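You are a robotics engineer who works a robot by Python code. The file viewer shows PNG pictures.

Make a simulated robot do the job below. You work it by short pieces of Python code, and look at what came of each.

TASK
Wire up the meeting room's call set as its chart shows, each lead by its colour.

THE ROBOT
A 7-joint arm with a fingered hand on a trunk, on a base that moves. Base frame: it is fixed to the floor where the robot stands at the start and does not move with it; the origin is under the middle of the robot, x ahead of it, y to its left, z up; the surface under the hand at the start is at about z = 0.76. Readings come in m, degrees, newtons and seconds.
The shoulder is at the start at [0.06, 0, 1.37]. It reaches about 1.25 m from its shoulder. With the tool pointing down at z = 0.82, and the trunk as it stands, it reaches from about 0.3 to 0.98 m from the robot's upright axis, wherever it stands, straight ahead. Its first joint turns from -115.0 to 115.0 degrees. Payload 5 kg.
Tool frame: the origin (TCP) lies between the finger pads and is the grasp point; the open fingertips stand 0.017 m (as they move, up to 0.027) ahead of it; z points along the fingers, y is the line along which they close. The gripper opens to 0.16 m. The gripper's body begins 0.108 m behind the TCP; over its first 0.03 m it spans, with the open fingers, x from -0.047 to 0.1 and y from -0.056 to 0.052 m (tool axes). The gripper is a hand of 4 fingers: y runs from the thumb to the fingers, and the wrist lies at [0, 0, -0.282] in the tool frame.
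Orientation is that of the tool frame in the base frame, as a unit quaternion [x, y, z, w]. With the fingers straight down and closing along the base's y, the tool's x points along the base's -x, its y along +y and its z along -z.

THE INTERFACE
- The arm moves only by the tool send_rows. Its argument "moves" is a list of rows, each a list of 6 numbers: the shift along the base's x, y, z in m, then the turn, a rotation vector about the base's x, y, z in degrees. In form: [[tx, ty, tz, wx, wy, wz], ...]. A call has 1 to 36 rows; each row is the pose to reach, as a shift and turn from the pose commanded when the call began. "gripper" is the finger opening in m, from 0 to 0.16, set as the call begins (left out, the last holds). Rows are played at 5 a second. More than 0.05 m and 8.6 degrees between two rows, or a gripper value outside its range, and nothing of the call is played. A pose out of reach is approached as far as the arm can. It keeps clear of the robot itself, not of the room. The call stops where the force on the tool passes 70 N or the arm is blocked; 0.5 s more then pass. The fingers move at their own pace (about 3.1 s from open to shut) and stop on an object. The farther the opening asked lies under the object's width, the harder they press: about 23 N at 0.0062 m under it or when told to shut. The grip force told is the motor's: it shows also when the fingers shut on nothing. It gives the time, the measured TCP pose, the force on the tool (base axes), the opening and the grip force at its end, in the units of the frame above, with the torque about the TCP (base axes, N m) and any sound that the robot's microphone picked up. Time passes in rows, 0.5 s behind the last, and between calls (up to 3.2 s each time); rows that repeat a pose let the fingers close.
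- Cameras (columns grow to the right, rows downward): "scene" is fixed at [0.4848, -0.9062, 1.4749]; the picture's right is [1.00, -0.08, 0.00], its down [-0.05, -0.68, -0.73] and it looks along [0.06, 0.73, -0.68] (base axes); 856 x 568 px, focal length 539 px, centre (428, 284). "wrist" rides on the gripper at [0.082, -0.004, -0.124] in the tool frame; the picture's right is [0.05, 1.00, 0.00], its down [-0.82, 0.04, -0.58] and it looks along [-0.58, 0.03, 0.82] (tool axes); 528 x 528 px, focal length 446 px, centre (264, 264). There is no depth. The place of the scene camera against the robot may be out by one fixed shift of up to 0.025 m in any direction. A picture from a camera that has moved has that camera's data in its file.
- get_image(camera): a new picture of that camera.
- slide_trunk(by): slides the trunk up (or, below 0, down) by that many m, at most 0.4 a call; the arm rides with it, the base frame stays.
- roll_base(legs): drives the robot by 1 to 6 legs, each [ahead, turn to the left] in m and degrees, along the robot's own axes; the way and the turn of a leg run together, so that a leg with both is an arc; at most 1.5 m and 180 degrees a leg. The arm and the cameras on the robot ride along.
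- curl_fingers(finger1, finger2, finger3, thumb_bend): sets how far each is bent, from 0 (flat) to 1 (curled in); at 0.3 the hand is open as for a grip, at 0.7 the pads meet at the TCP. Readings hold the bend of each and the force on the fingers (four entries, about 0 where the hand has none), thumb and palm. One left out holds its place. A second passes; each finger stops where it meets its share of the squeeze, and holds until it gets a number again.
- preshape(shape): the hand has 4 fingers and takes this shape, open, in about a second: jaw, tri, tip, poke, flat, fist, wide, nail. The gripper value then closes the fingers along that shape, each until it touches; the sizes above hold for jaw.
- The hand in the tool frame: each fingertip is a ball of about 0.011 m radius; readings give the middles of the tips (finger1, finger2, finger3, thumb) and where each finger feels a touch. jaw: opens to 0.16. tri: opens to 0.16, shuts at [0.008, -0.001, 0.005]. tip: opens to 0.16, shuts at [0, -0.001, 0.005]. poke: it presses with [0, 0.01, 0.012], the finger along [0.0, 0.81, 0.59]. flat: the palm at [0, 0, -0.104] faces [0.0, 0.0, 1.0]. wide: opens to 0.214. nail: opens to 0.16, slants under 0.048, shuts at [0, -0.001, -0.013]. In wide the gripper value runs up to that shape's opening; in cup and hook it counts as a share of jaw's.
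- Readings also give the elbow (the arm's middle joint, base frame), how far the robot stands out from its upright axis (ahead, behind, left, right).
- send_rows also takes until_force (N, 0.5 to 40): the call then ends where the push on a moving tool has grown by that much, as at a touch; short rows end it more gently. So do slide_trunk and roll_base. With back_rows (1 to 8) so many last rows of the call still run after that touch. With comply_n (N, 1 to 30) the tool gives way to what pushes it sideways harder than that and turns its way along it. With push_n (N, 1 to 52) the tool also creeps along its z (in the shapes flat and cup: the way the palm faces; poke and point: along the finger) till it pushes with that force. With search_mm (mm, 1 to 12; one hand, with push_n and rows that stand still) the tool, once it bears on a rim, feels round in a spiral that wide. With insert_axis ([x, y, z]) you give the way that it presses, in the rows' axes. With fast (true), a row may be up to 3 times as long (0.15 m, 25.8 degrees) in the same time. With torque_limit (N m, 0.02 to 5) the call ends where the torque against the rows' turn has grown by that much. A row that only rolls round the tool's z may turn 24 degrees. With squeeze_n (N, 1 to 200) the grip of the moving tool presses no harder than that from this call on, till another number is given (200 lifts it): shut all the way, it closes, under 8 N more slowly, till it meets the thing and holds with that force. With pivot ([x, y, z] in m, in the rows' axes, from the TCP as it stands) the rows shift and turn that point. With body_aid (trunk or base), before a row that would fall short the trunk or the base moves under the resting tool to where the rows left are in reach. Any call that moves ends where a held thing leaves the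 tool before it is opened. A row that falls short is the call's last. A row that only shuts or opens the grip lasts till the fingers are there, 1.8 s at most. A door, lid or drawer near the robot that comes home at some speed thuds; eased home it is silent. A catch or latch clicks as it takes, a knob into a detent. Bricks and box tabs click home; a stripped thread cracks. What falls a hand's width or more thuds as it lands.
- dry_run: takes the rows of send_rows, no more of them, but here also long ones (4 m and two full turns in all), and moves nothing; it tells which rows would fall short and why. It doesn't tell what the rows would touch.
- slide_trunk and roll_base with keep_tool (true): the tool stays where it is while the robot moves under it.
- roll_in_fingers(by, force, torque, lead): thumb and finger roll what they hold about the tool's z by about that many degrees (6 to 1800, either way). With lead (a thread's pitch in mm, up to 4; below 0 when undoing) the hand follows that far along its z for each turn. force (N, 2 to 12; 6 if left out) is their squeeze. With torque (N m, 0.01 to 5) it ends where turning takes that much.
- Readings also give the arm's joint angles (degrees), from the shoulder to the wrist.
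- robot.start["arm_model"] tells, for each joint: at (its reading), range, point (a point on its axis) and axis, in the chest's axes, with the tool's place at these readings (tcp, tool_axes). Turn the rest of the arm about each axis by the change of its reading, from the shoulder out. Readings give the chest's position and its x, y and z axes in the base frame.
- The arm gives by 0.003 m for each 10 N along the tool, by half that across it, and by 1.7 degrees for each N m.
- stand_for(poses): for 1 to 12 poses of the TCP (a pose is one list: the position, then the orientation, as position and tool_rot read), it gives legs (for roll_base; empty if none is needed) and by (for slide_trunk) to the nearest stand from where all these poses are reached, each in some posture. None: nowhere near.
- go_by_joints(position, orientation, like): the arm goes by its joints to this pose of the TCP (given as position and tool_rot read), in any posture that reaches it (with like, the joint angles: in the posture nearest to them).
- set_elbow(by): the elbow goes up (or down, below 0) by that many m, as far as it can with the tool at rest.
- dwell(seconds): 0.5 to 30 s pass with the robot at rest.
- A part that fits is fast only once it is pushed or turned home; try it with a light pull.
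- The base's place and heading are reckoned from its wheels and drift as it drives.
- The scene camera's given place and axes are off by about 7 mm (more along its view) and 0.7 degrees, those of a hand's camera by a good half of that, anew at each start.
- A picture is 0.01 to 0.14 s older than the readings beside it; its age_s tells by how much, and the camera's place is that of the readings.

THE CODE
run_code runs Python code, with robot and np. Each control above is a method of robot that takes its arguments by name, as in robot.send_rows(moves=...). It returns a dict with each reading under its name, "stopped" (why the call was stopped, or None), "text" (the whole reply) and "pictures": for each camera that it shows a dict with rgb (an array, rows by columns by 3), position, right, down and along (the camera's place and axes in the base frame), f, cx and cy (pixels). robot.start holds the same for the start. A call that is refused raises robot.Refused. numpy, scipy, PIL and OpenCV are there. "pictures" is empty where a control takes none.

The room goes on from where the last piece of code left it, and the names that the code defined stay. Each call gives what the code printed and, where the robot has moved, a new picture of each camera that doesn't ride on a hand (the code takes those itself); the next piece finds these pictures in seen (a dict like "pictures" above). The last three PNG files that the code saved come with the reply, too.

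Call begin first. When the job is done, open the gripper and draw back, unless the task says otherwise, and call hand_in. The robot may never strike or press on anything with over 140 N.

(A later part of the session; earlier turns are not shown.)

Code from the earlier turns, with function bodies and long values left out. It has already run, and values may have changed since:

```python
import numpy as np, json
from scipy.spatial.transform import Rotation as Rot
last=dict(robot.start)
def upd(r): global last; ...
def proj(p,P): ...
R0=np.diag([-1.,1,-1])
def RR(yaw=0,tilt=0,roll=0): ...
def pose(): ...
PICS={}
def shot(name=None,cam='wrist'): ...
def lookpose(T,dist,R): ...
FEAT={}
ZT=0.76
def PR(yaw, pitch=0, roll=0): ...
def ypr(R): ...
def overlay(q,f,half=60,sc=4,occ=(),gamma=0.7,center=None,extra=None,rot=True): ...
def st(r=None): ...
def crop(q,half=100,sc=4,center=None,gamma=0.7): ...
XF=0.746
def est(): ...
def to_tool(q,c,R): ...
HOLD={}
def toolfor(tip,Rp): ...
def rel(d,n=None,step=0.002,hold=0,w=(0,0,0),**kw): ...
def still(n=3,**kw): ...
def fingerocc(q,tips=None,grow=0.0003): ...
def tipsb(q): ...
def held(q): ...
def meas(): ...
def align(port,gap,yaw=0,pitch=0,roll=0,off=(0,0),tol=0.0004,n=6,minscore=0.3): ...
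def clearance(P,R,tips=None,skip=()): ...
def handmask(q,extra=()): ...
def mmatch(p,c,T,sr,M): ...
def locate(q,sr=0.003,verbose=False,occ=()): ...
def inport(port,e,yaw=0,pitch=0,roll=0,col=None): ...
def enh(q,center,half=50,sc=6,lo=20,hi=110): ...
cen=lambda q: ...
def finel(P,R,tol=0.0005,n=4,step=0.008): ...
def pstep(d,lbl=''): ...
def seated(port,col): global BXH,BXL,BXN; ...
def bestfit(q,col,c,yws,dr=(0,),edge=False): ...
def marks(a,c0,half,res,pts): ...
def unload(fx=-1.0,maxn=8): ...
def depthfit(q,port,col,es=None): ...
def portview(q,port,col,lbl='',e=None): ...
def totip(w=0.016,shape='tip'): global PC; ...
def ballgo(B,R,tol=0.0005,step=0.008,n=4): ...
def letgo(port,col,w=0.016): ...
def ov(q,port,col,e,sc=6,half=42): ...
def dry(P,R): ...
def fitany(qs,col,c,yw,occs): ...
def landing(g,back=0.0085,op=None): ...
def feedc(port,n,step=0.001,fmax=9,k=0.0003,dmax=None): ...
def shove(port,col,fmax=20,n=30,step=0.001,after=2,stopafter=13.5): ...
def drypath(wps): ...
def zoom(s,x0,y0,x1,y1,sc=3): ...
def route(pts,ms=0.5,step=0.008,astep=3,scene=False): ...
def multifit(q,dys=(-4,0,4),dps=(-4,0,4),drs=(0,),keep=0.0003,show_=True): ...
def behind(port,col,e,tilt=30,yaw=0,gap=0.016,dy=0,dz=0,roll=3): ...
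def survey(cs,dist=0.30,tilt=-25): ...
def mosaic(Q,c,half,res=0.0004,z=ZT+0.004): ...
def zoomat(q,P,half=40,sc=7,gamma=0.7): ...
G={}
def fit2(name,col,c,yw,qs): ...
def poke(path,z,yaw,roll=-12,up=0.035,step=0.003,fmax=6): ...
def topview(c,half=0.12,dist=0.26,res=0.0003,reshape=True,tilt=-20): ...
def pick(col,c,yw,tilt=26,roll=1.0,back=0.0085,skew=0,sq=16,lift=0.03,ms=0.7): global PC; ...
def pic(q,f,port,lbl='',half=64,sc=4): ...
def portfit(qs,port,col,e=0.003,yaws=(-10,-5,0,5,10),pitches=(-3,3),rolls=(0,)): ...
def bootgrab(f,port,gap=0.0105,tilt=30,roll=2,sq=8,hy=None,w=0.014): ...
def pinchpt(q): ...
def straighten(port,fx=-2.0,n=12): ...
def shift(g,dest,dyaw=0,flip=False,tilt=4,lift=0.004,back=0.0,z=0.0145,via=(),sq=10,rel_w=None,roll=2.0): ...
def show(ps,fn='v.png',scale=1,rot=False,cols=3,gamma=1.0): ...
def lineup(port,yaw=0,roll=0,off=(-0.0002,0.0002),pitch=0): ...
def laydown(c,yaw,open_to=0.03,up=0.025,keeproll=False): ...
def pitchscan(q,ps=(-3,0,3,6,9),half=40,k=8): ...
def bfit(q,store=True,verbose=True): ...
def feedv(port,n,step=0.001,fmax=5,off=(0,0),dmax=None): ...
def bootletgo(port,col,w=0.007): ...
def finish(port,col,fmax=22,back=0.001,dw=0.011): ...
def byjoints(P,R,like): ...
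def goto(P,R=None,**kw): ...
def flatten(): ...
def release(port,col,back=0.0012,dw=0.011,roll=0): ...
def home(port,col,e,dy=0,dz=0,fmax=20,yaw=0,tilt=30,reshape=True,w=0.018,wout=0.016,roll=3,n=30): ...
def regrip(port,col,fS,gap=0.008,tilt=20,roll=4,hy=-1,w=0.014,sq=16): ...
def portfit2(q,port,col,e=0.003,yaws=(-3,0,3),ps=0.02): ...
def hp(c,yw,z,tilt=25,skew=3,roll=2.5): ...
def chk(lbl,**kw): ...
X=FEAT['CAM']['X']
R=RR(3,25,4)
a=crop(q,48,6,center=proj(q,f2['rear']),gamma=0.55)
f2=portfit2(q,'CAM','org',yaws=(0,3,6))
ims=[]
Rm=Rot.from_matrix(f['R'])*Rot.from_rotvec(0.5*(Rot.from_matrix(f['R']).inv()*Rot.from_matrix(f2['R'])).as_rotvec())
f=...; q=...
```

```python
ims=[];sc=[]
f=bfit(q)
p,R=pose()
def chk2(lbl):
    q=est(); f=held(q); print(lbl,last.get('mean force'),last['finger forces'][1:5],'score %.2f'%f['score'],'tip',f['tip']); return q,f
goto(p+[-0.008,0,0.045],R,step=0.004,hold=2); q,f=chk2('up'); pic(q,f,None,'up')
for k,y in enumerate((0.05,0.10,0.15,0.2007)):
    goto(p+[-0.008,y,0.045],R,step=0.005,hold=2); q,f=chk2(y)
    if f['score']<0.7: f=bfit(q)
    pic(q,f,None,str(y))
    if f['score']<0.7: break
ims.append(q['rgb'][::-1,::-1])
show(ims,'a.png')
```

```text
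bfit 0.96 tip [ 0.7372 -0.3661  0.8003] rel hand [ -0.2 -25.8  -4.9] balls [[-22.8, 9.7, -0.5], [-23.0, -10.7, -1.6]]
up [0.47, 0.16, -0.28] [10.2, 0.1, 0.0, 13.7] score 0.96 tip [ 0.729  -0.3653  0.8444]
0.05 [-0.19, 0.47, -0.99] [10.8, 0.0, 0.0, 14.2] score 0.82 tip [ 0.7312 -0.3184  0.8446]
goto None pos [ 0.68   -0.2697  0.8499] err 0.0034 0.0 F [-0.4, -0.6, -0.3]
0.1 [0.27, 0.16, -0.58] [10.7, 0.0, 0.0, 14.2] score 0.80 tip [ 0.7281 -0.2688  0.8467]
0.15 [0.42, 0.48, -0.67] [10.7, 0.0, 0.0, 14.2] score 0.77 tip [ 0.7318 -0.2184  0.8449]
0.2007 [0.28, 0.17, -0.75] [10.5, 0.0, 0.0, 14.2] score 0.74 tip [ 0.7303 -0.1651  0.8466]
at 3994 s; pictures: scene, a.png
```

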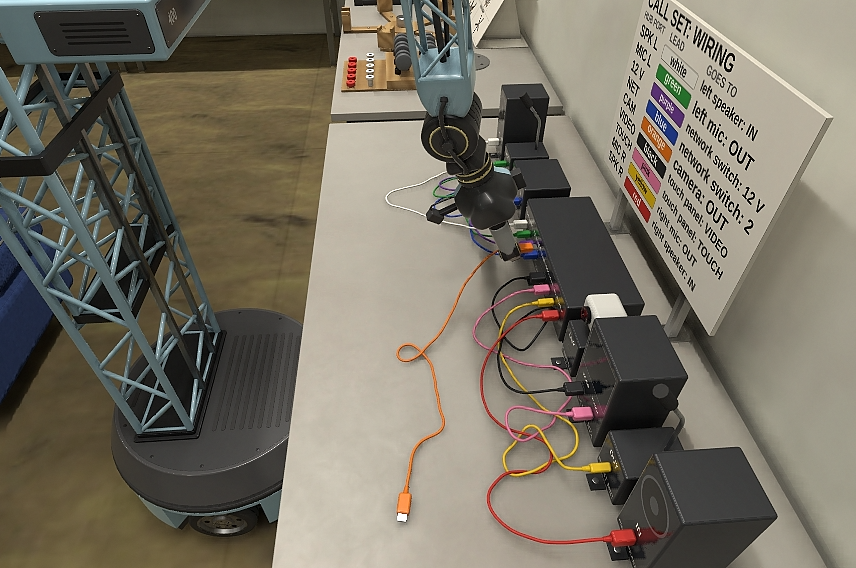

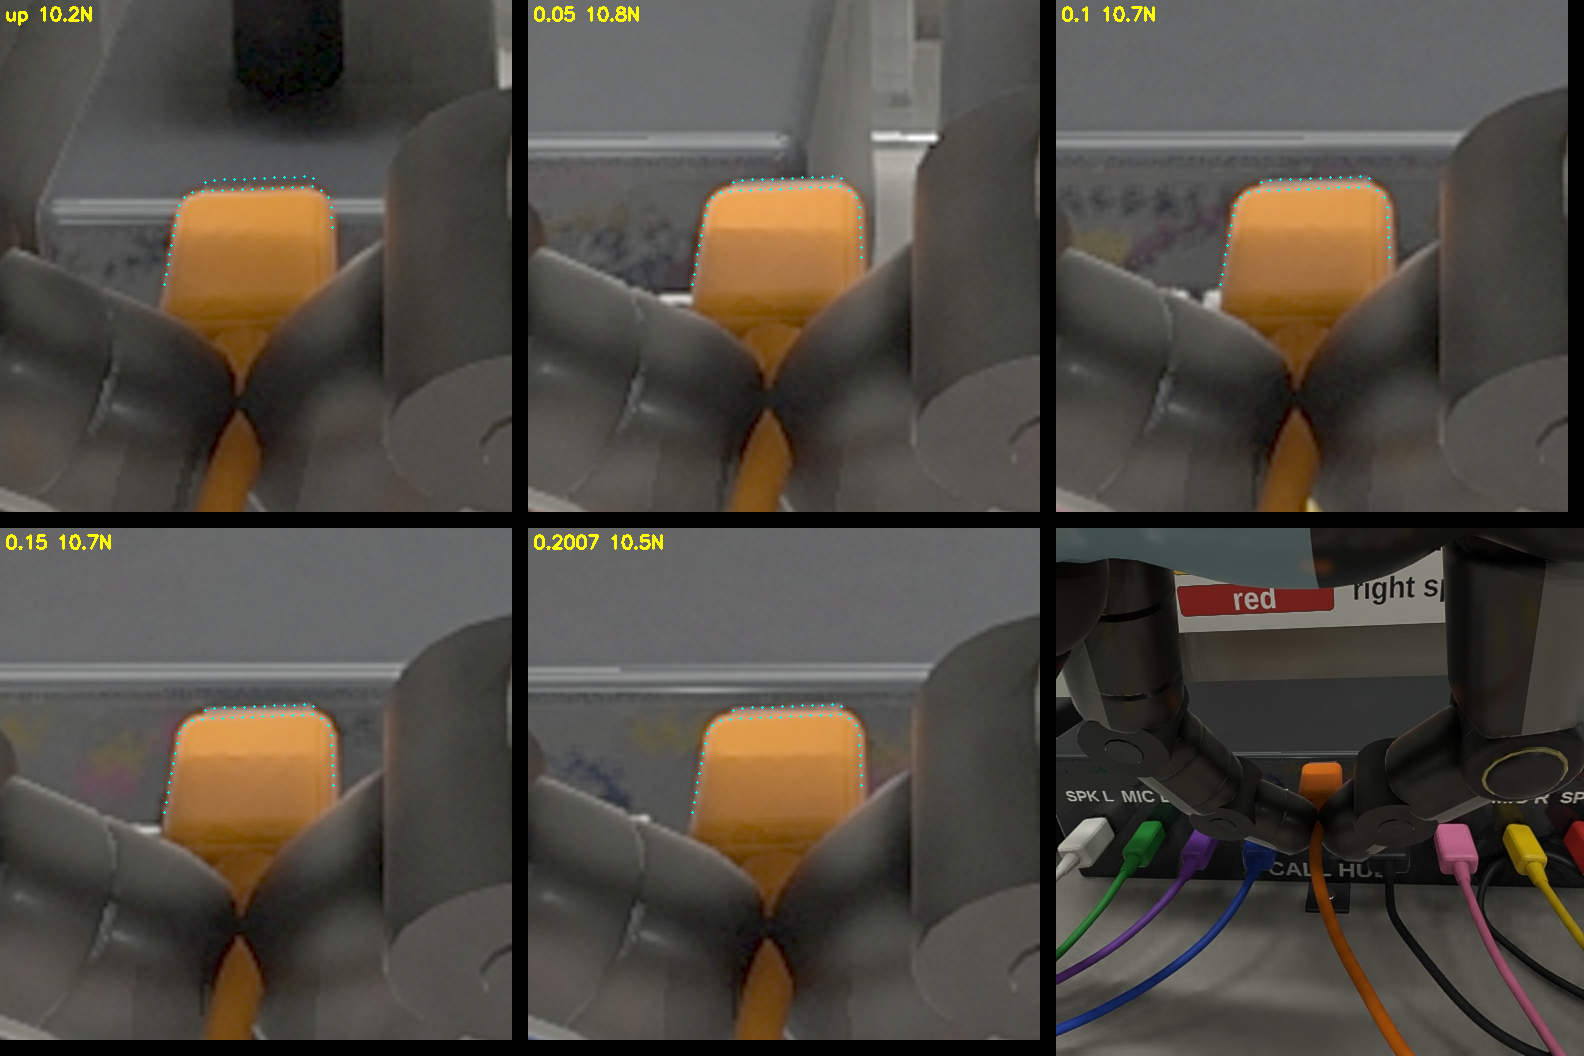

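```python
ims=[];sc=[]
X=FEAT['hCAM']['X']
q=locate(est(),verbose=True); f=bfit(q)
for gap in (0.009,0,-0.009):
    P,R=toolfor(X+[-gap,0,0.0006],PR(0,-1,0)); print(gap,clearance(P,R),clearance(P,R,skip=('th',)),clearance(P,R,skip=('th','f2')),ypr(R@R0.T).round(1))
P,R=toolfor(X+[-0.014,0,0.018],PR(0,-1,0)); goto(P,R,step=0.003,astep=1.5,hold=2); chk2('mid')
P,R=toolfor(X+[-0.011,0,0.003],PR(0,-1,0)); goto(P,R,step=0.003,hold=2); q,f=chk2('low'); f=bfit(locate(q))
q,f=align('hCAM',0.009,yaw=0,pitch=-1,roll=0,off=(0,0.0005),n=3,tol=0.0007); st()
pic(q,f,'hCAM')
out=pitchscan(q,ps=(-3,0,3)); ims.append(q['rgb'][::-1,::-1])
show(ims,'a.png')
```

```text
locate [('l_hSPKL', 0.93), ('l_hMICL', 0.91), ('n_H1', 0.75)] d [ 0.2 -0.8 -0.6] [-0.03  0.01 -0.02] res 0.17
bfit 0.95 tip [ 0.7305 -0.1663  0.8469] rel hand [ -0.5 -24.6  -5. ] balls [[-22.8, 9.8, -0.5], [-23.6, -12.9, -1.9]]
0.009 (0.0102, 'th', 'boot_hVID') (0.0127, 'f2', 'boot_hNET') (0.022, 'f3', 'plug_hSPKL') [-1.7 23.5  5.2]
0 (0.003, 'th', 'boot_hVID') (0.0056, 'f2', 'boot_hNET') (0.016, 'f3', 'HUB') [-1.7 23.5  5.2]
-0.009 (-0.0029, 'th', 'boot_hVID') (0.0011, 'f2', 'boot_hNET') (0.007, 'f3', 'HUB') [-1.7 23.5  5.2]
mid [0.66, 0.29, -0.85] [10.6, 0.0, 0.1, 14.1] score 0.94 tip [ 0.7322 -0.1638  0.8156]
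low [0.69, 0.06, -0.4] [10.5, 0.0, 0.0, 14.1] score 0.93 tip [ 0.7348 -0.1653  0.803 ]
bfit 0.95 tip [ 0.7345 -0.1654  0.8033] rel hand [ -0.8 -24.4  -4.1] balls [[-22.8, 9.7, -0.7], [-23.6, -13.0, -1.7]]
 align 1 [-0.2 -0.3 -0.5] [-0.3  0.2 -0.3] score 0.95
t 3998.8 pos [0.6901, -0.1641, 0.8034] F [0.83, 0.26, -0.35] w 0.1277 gf 12.8 ff [0.0, 10.7, 0.1, 0.0, 14.1, 0.1] tips [-0.0005, 0.0088, 0.0038] [0.0002, -0.0139, 0.0029] b [0.01, 0.71, 0.02, 0.69] | touch: [-, [-0.0021, 0.0031, 0.0046], -, [-0.0021, -0.004, 0.0031]]
-3 0.954 0.21 tip [ 0.7356 -0.1639  0.8006] [ 1.4 -3.8  1. ] balls [[-20.9, 10.3, -3.2], [-22.0, -12.4, -4.0]]
0 0.957 0.2 tip [ 0.7358 -0.164   0.8012] [ 0.8 -0.8  0.6] balls [[-21.3, 10.0, -1.5], [-22.2, -12.7, -2.3]]
3 0.959 0.2 tip [ 0.7359 -0.1641  0.8018] [0.2 2.2 0.4] balls [[-21.5, 9.7, 0.3], [-22.3, -13.0, -0.6]]
at 3999 s; pictures: scene, a.png
```

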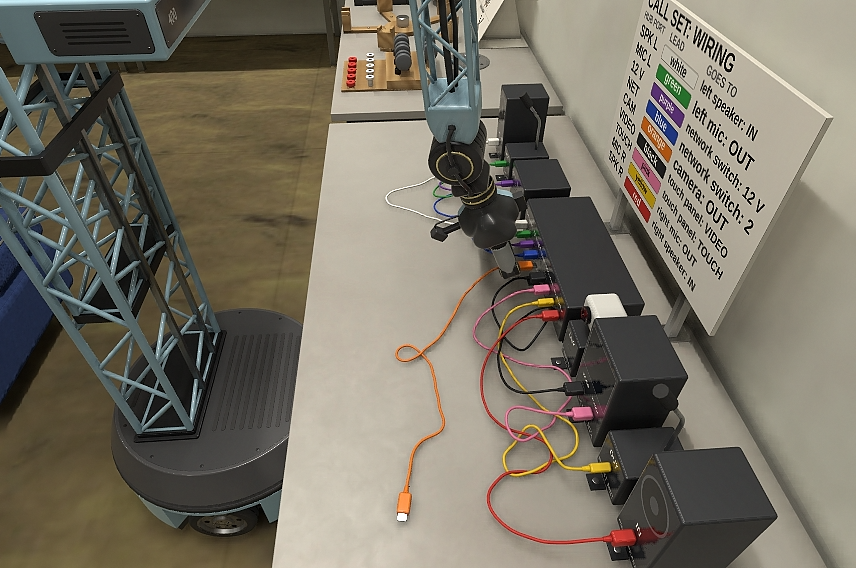

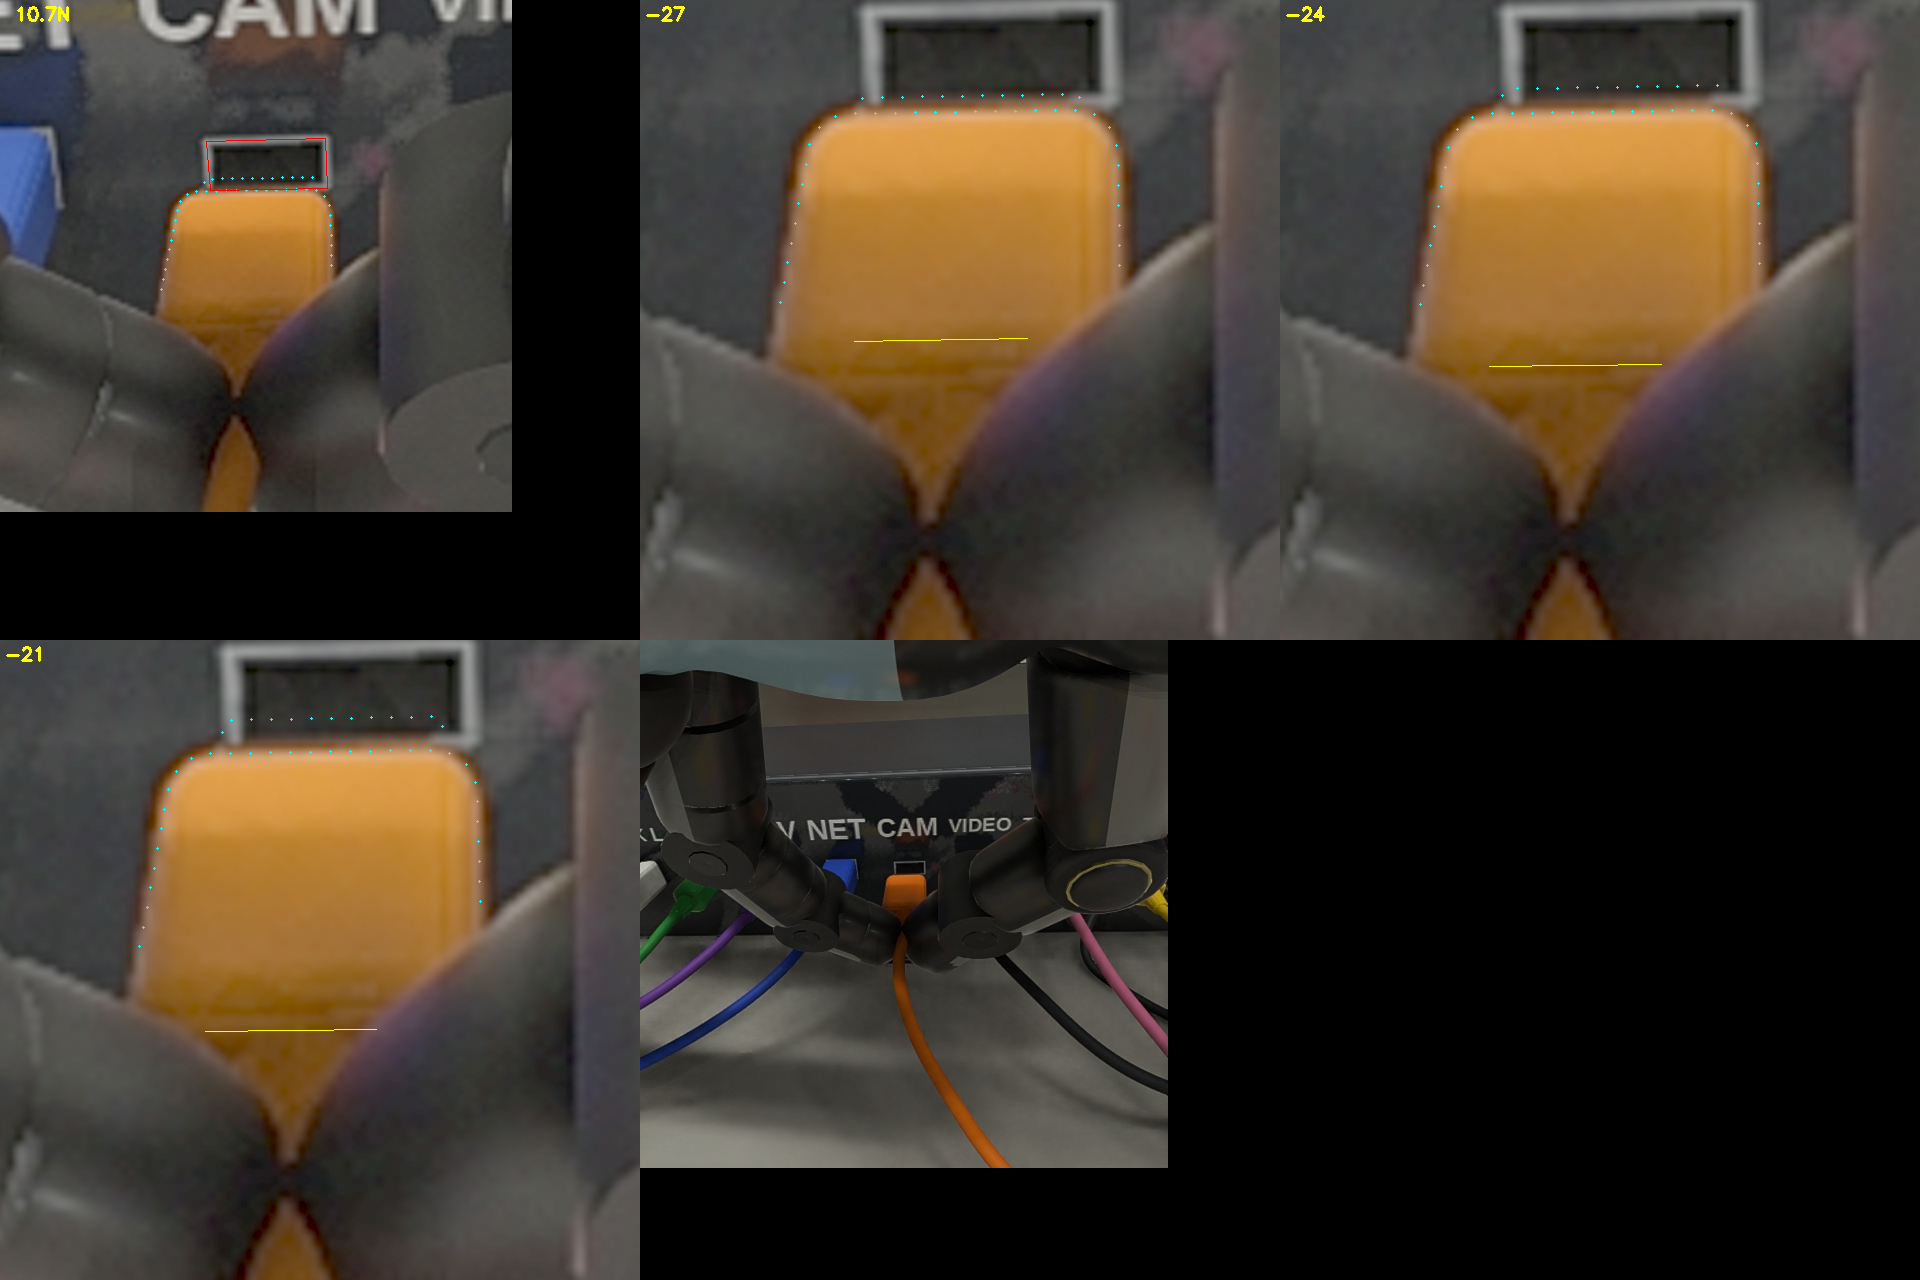

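```python
ims=[];sc=[]
q,f=align('hCAM',0.002,yaw=-0.5,pitch=-0.5,roll=0,off=(0,0.0005),n=5,tol=0.0003); pic(q,f,'hCAM','al')
q,f=feedv('hCAM',8,step=0.001,fmax=4,off=(0,0.0005))
show(ims,'a.png')
```

```text
align 1 [-0.  -0.1  0.2] [ 0.2 -0.4  0. ] score 0.95
depth -2.0 dy 0.0 dz 0.3 [0.6, -0.01, -0.23] [10.4, 0.0, 0.0, 14.1] score 0.95  
depth -0.0 dy 0.3 dz 0.5 [0.41, 0.0, -0.13] [10.3, 0.0, 0.0, 14.3] score 0.93  
depth 0.1 dy 0.2 dz 0.5 [-0.87, -0.2, -0.03] [10.7, 0.0, 0.0, 14.6] score 0.83  
depth 0.9 dy 0.0 dz 0.4 [-2.08, 0.3, -0.19] [11.1, 0.0, 0.1, 14.9] score 0.83  
depth 1.9 dy 0.7 dz 0.2 [-2.79, -0.55, 0.19] [10.7, 0.0, 0.1, 15.7] score 0.83  
depth 2.3 dy 0.2 dz 1.0 [-5.0, -0.02, -0.06] [11.4, 0.0, 0.1, 15.8] score 0.92
at 4005 s; pictures: scene, a.png
```

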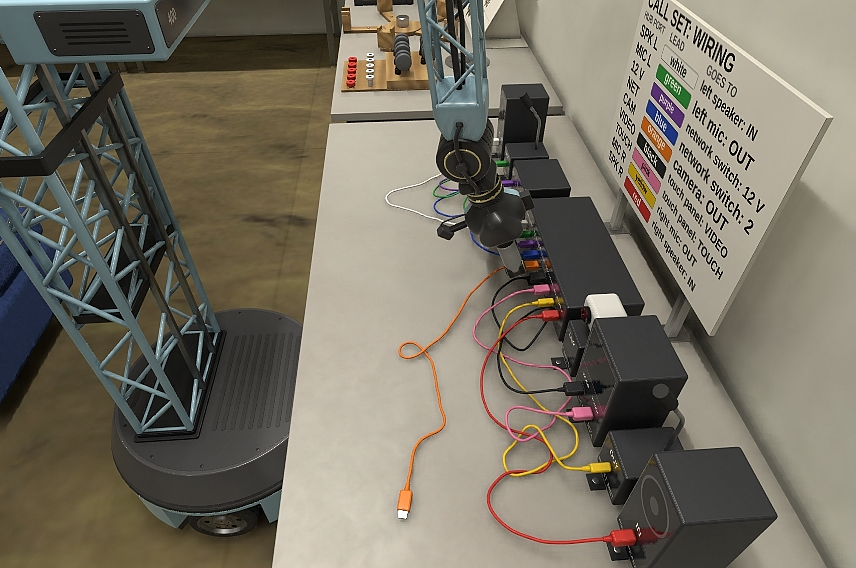

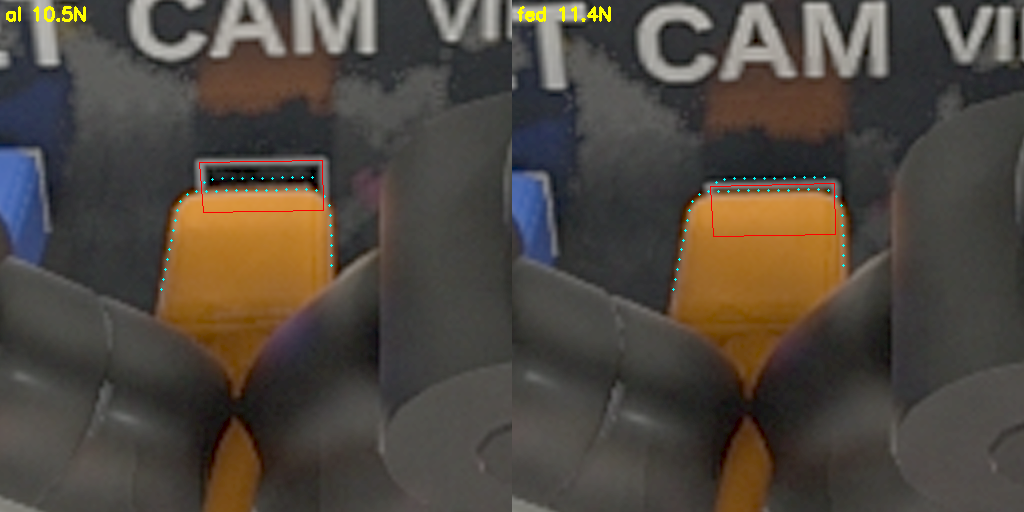

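```python
ims=[];sc=[]
q,f=feedv('hCAM',4,step=0.001,fmax=8.5,off=(0.0002,0.0005))
if (f['tip'][0]-XF)>0.0036: q,f=feedv('hCAM',10,step=0.001,fmax=19,off=(0.0002,0.0005))
st(); print(np.round((pinchpt(q)-X)*1000,1))
show(ims,'a.png')
```

```text
depth 2.3 dy 0.0 dz -0.1 [-4.88, -0.03, -0.02] [11.5, 0.1, 0.0, 15.8] score 0.76  
depth 3.6 dy -0.1 dz 0.3 [-5.7, -0.23, 0.13] [11.9, 0.1, 0.1, 15.7] score 0.92  
depth 3.2 dy 0.1 dz 0.3 [-7.03, -0.58, -0.23] [11.9, 0.0, 0.0, 16.5] score 0.82  
depth 4.6 dy -0.0 dz 0.4 [-8.16, 0.03, -0.1] [12.5, 0.1, 0.1, 16.7] score 0.95  
depth 5.0 dy 0.5 dz -0.2 [-8.76, -0.26, -0.09] [12.0, 0.0, 0.0, 17.6] score 0.83  
depth 5.4 dy 0.3 dz 0.2 [-10.26, -0.05, -0.21] [12.6, 0.0, 0.0, 17.7] score 0.94  
depth 7.4 dy 0.1 dz 0.9 [-8.23, -0.17, -0.5] [12.4, 0.0, 0.1, 17.0] score 0.94 snap 
t 4011.6 pos [0.7064, -0.1634, 0.803] F [-8.23, -0.17, -0.5] w 0.1276 gf 14.8 ff [0.1, 12.4, 0.0, 0.1, 17.0, 0.1] tips [-0.0005, 0.0088, 0.0038] [-0.0001, -0.0118, 0.0027] b [0.01, 0.71, 0.02, 0.69] | touch: [-, [-0.0022, 0.0037, 0.0041], -, [-0.0026, -0.0055, 0.0017]] | heard: snap
[-38.5   0.6   0.6]
at 4012 s; pictures: scene, a.png
```

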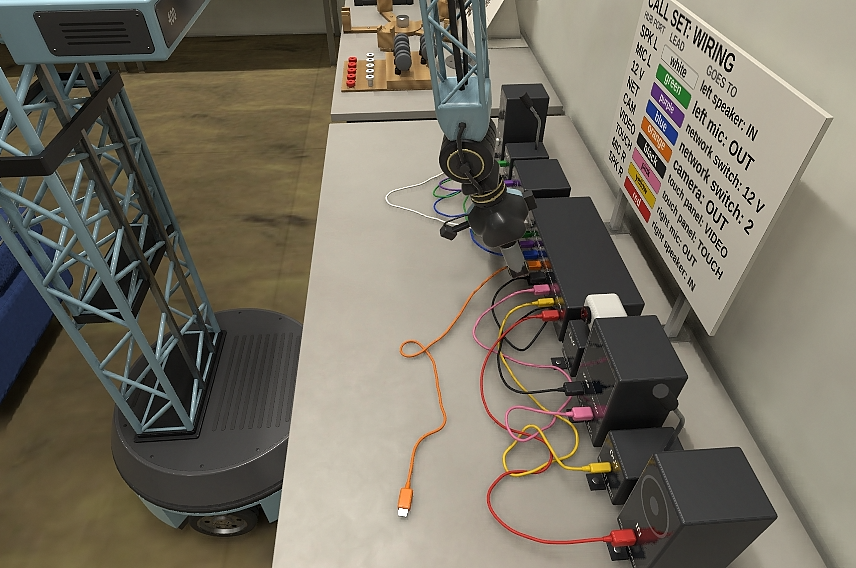

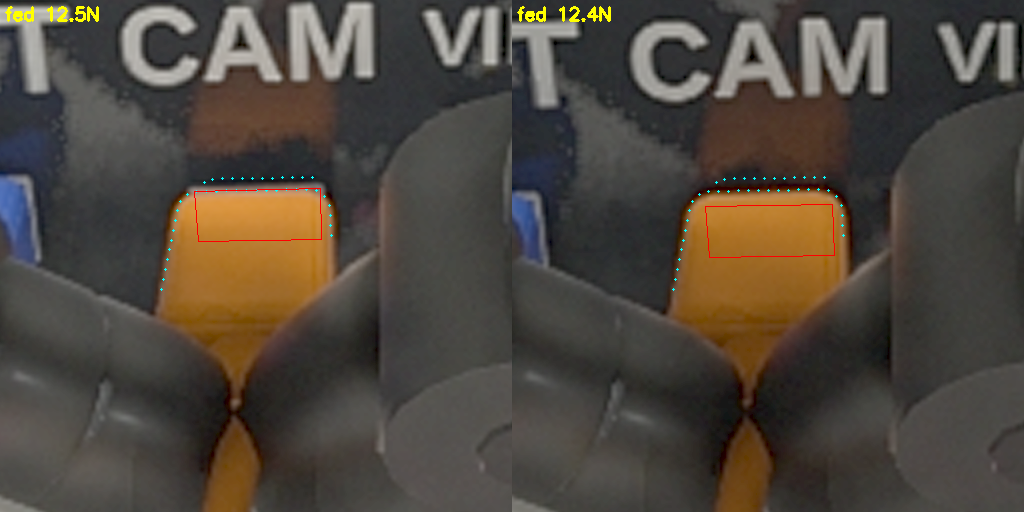

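```python
ims=[];sc=[]
q,f=feedv('hCAM',7,step=0.0008,fmax=13.5,off=(0.0002,0.0005))
print(np.round((pinchpt(q)-X)*1000,1))
e,s=bootletgo('hCAM','org',w=0.006); print(e,s)
seated('hCAM','org')
show(ims,'a.png')
```

```text
depth 7.9 dy -0.2 dz 0.4 [-7.69, -0.05, -0.79] [12.6, 0.0, 0.1, 16.7] score 0.90  
depth 9.3 dy -0.2 dz -0.1 [-8.27, 0.38, -0.2] [12.5, 0.0, 0.0, 17.3] score 0.77  
depth 9.4 dy -0.2 dz -0.0 [-8.56, -0.01, -1.19] [12.7, 0.0, 0.0, 17.4] score 0.83  
depth 10.2 dy 0.3 dz -0.3 [-9.38, -0.99, -1.24] [12.1, 0.0, 0.0, 18.1] score 0.84  
depth 8.6 dy 0.3 dz 0.9 [-11.33, -2.05, -2.11] [12.3, 0.0, 0.1, 19.5] score 0.85  
depth 8.7 dy 0.3 dz 0.7 [-13.61, -2.02, -1.74] [13.0, 0.0, 0.0, 20.8] score 0.88  
[-37.1   0.5   0.4]
unloaded [0.9, -1.25, -2.3] [0.0, 10.2, 0.0, 0.1, 15.4, 0.1]
opened [-0.79, -0.37, -0.41] [0.0, 1.7, 0.0, 0.1, 2.0, 0.0]
seat depth 9.5 score 0.86
0.009500000000000001 0.857536932473904
at 4029 s; pictures: scene, a.png
```

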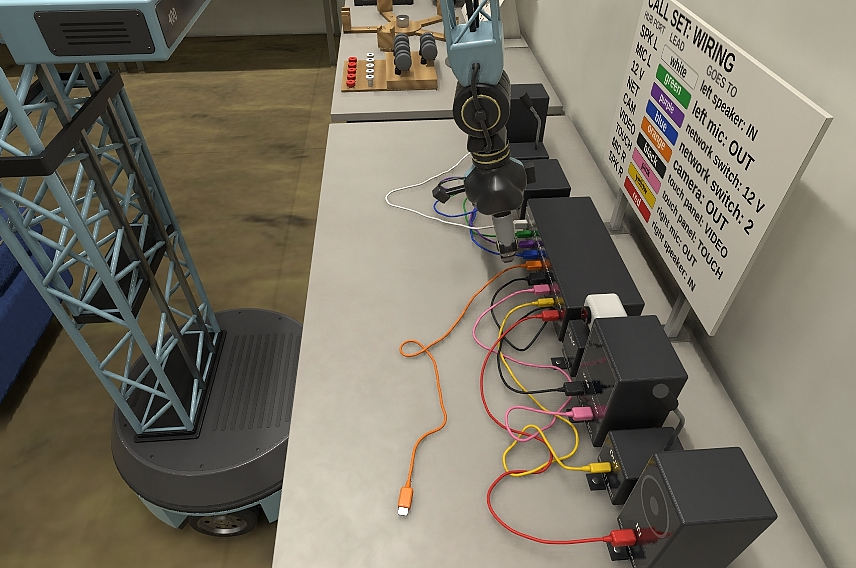

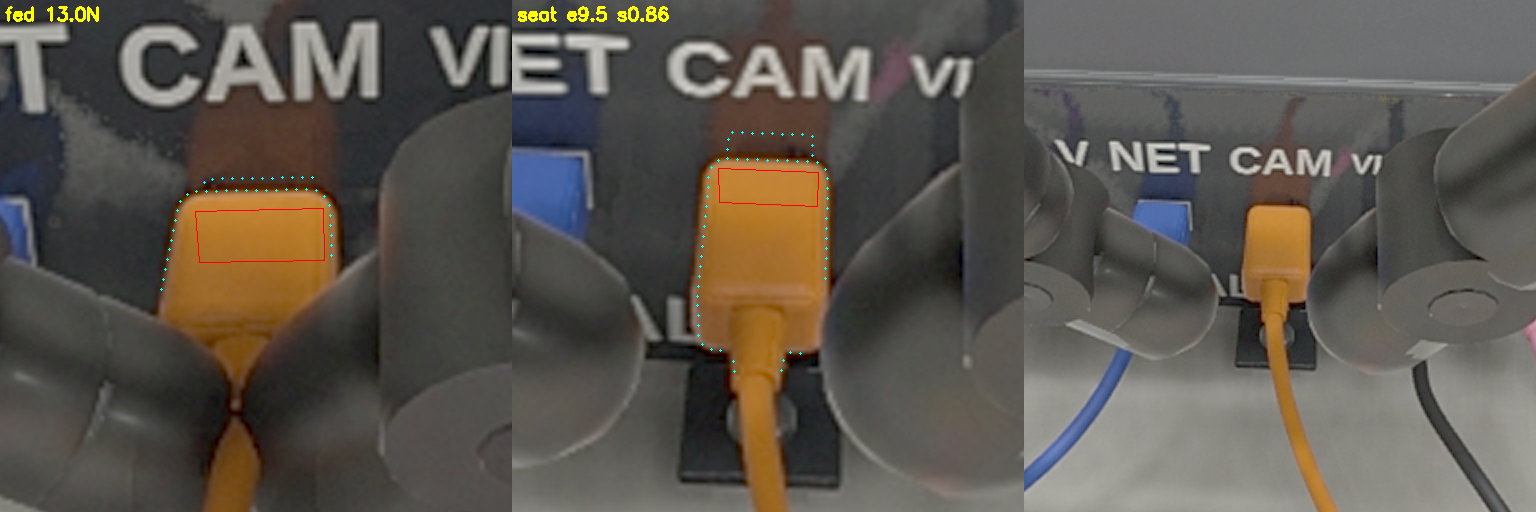

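```python
ims=[];sc=[]
goto(np.array([0.60,-0.25,0.93]),RR(0,5,0),step=0.02,hold=1)
print(last['chest position'],last['joint angles'])
upd(robot.preshape(shape='wide'))
Q=survey([(0.50,-0.36),(0.47,-0.55)],dist=0.27,tilt=-22)
m=mosaic(Q,(0.50,-0.45),0.2,0.0004)
show([m],'a.png')
s=shot(cam='scene'); show([s['rgb'][470:530,375:435]],'b.png',scale=8)
ims.append(Q[1]['rgb'][::-1,::-1]); show(ims,'c.png',scale=1.5)
```

```text
[0.0007, 0.0004, 1.3612] [30.3, 50.8, 5.3, 114.6, -10.0, 10.7, -107.3]
at 4036 s; pictures: scene, a.png, b.png, c.png
```

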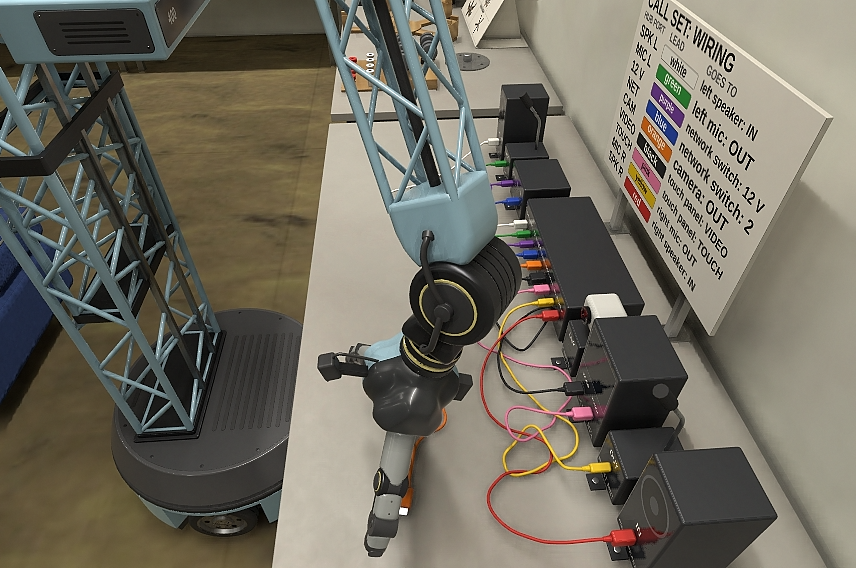

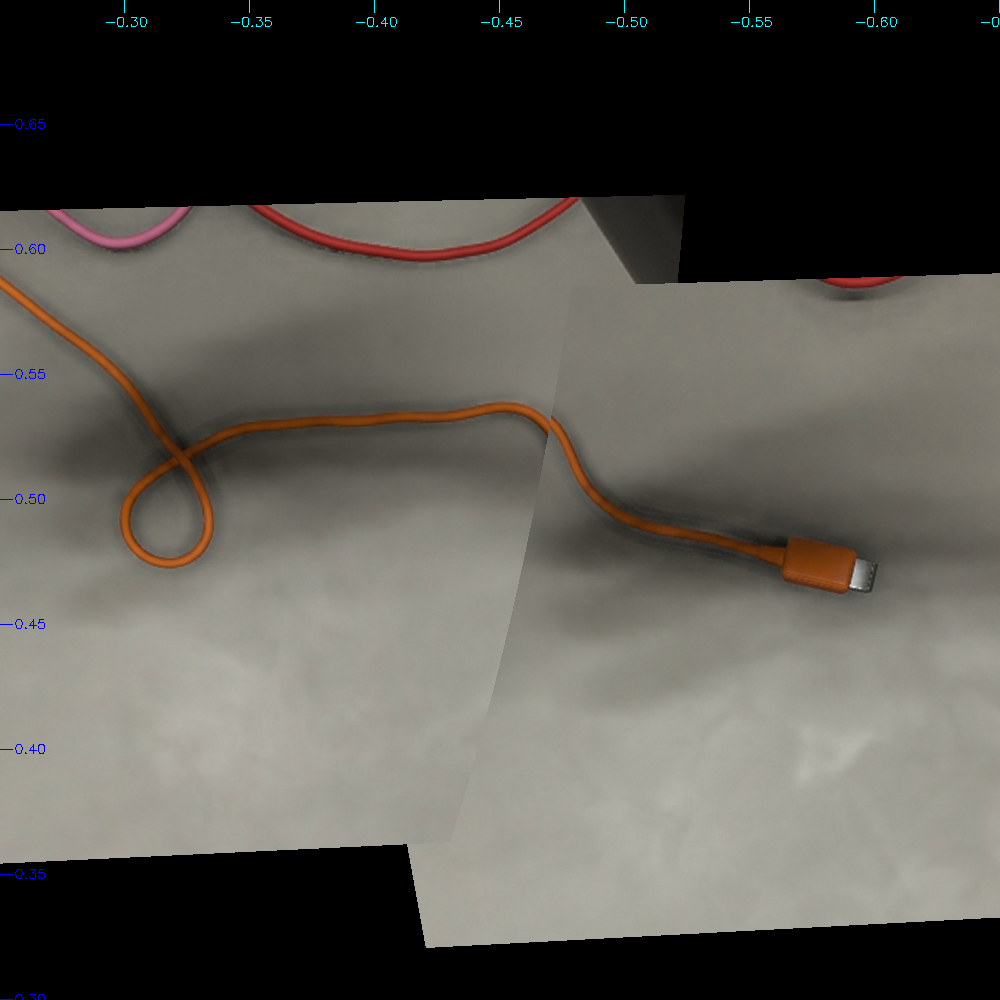

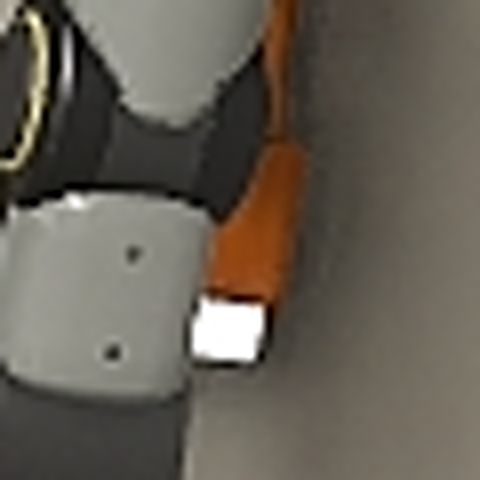

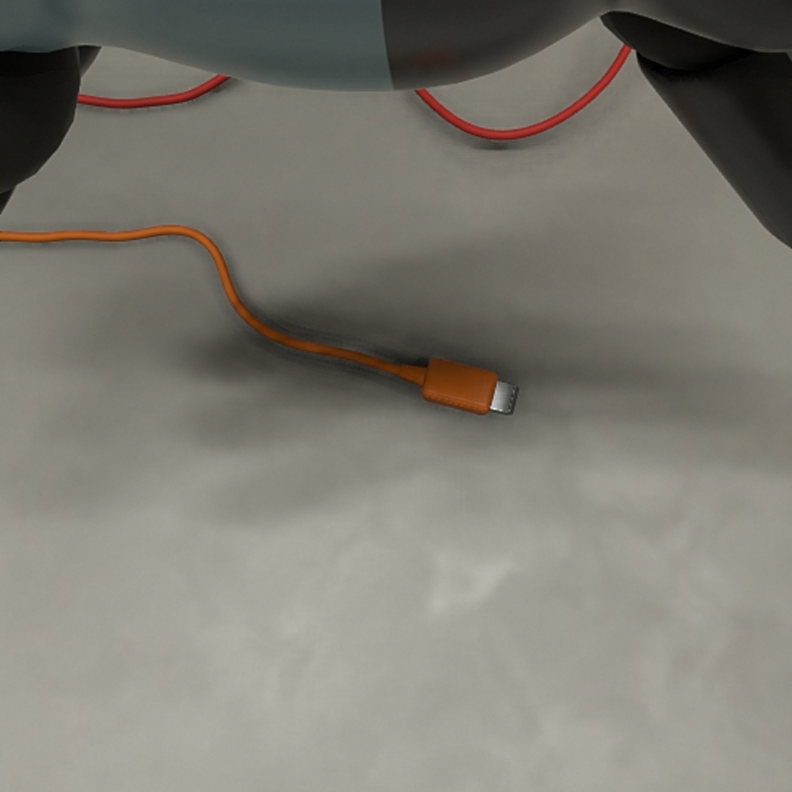

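```python
ims=[];sc=[]
g2=fitany([Q[1]],'org',(0.473,-0.578),-101,[[]]); G['org2']=g2
tip=g2['c']+g2['R'][:,0]*0.02
ims.append(crop(Q[1],30,10,center=proj(Q[1],tip),gamma=0.7))
R=RR(0,-22,0)
# a view from the tip's side
goto(lookpose([tip[0],tip[1]+0.055,ZT],0.215,R),R,step=0.02,hold=3); qa=est(); ims.append(crop(qa,30,10,center=proj(qa,tip),gamma=0.7))
goto(lookpose([tip[0],tip[1]+0.055,ZT],0.215,R)+[0,-0.13,0],R,step=0.02,hold=3); qb=est(); ims.append(crop(qb,30,10,center=proj(qb,tip),gamma=0.7))
print(pose()[0],np.array(tipsb(qb))[:,2].round(3))
show(ims,'a.png'); print(list(PICS)[-20:])
```

```text
org flat [ 0.4741 -0.5768  0.7649] [-102.6    0.     0.1] scores [0.91, 0.62]
[ 0.449  -0.6693  0.8123] [0.836 0.823 0.813 0.827]
['C5', 'C6', 'C7', 'C8', 'C9', 'C10', 'C11', 'C12', 'C13', 'N50', 'N30', 'N15', 'N0', 'Pblk', 'Porg', 'Ppnk', 'Pwht', 'Pyel', 'Ppur', 'Pblu']
at 4039 s; pictures: scene, a.png
```

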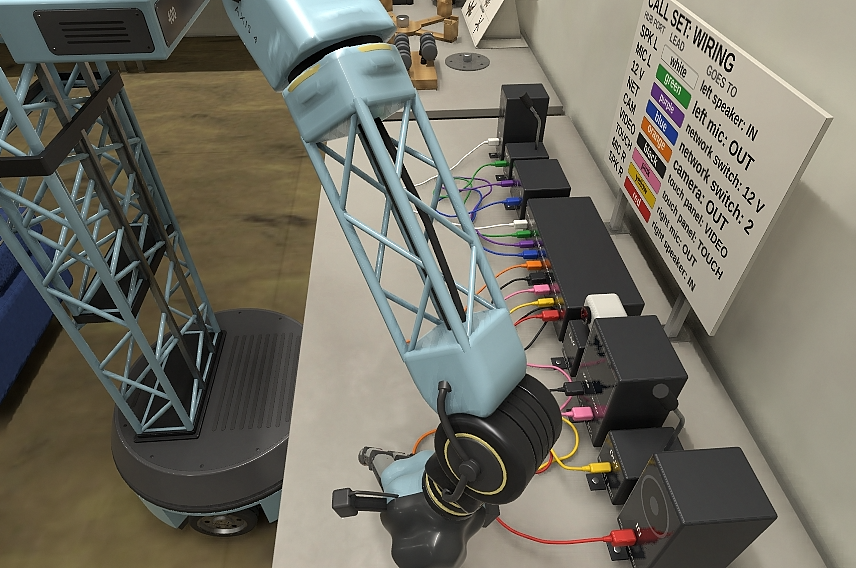

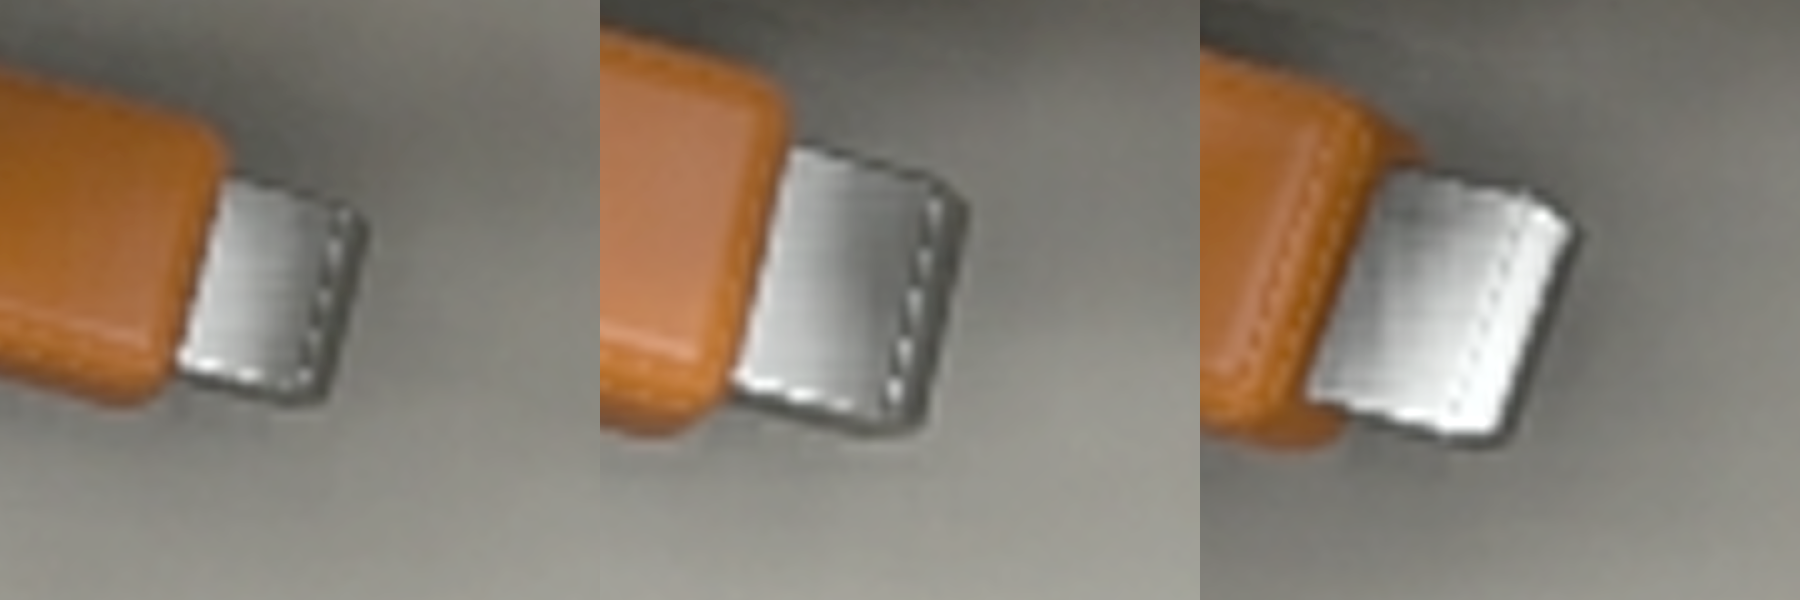

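```python
ims=[];sc=[]
p,R=pose(); goto(p+[0,0.06,0.08],R,step=0.02)
goto(np.array([0.47,-0.54,0.98]),RR(0,0,0),step=0.03,hold=1)
totip(0.0263,'nail'); flatten()
W=[hp((0.475,-0.57),-50,0.90),hp((0.476,-0.569),-102.6,0.84),hp((0.476,-0.569),-102.6,0.771),hp((0.49,-0.58),-70,0.81),hp((0.54,-0.53),-20,0.85),hp((0.64,-0.41),5,0.86),hp((0.69,-0.364),4,0.83),hp((0.71,-0.364),2,0.80)]
print(last['joint angles']); drypath(W)
```

```text
bend [0.0, 0.69, 0.01, 0.53]
[57.7, 51.2, 6.6, 100.1, -10.5, 29.2, -134.2]
every row is in reach
fingertips at the last pose, as now bent (base frame): [[0.669, -0.241, 0.797], [0.707, -0.342, 0.801], [0.724, -0.239, 0.82], [0.71, -0.391, 0.801]]
at 4050 s; pictures: scene
```

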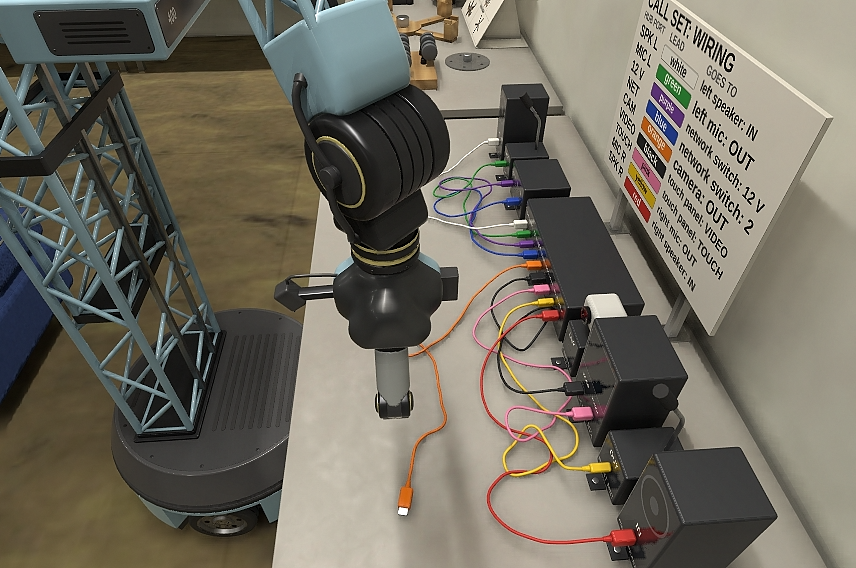

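```python
ims=[];sc=[]
totip(0.0263,'tip'); flatten()
R=RR(-100,4,2); goto(np.array([0.474,-0.575,0.88]),R,step=0.02,astep=7,hold=1)
shift(g2,(0.42,-0.565),dyaw=0,back=0.002)
q=est(); g2=fitany([q],'org',(0.42,-0.565),-102,[fingerocc(q)]); ims.append(overlay(q,g2,70,3,fingerocc(q)))
show(ims,'a.png')
```

```text
bend [0.0, 0.63, 0.01, 0.63]
org flat [ 0.4731 -0.5752  0.7656] [-102.8   -0.    -0.2] scores [0.95, 0.5]
heights [40.3 16.1 43.6 16.2] touch
grip [0.0, 8.3, 0.1, 0.0, 7.8, 0.0]
moved [0.2, 0.4, -0.8] [0.0, 8.2, 0.0, 0.1, 7.6, 0.0]
org flat [ 0.4207 -0.5635  0.7649] [-108.9   -0.     0.1] scores [0.97, 0.49]
at 4082 s; pictures: scene, a.png
```

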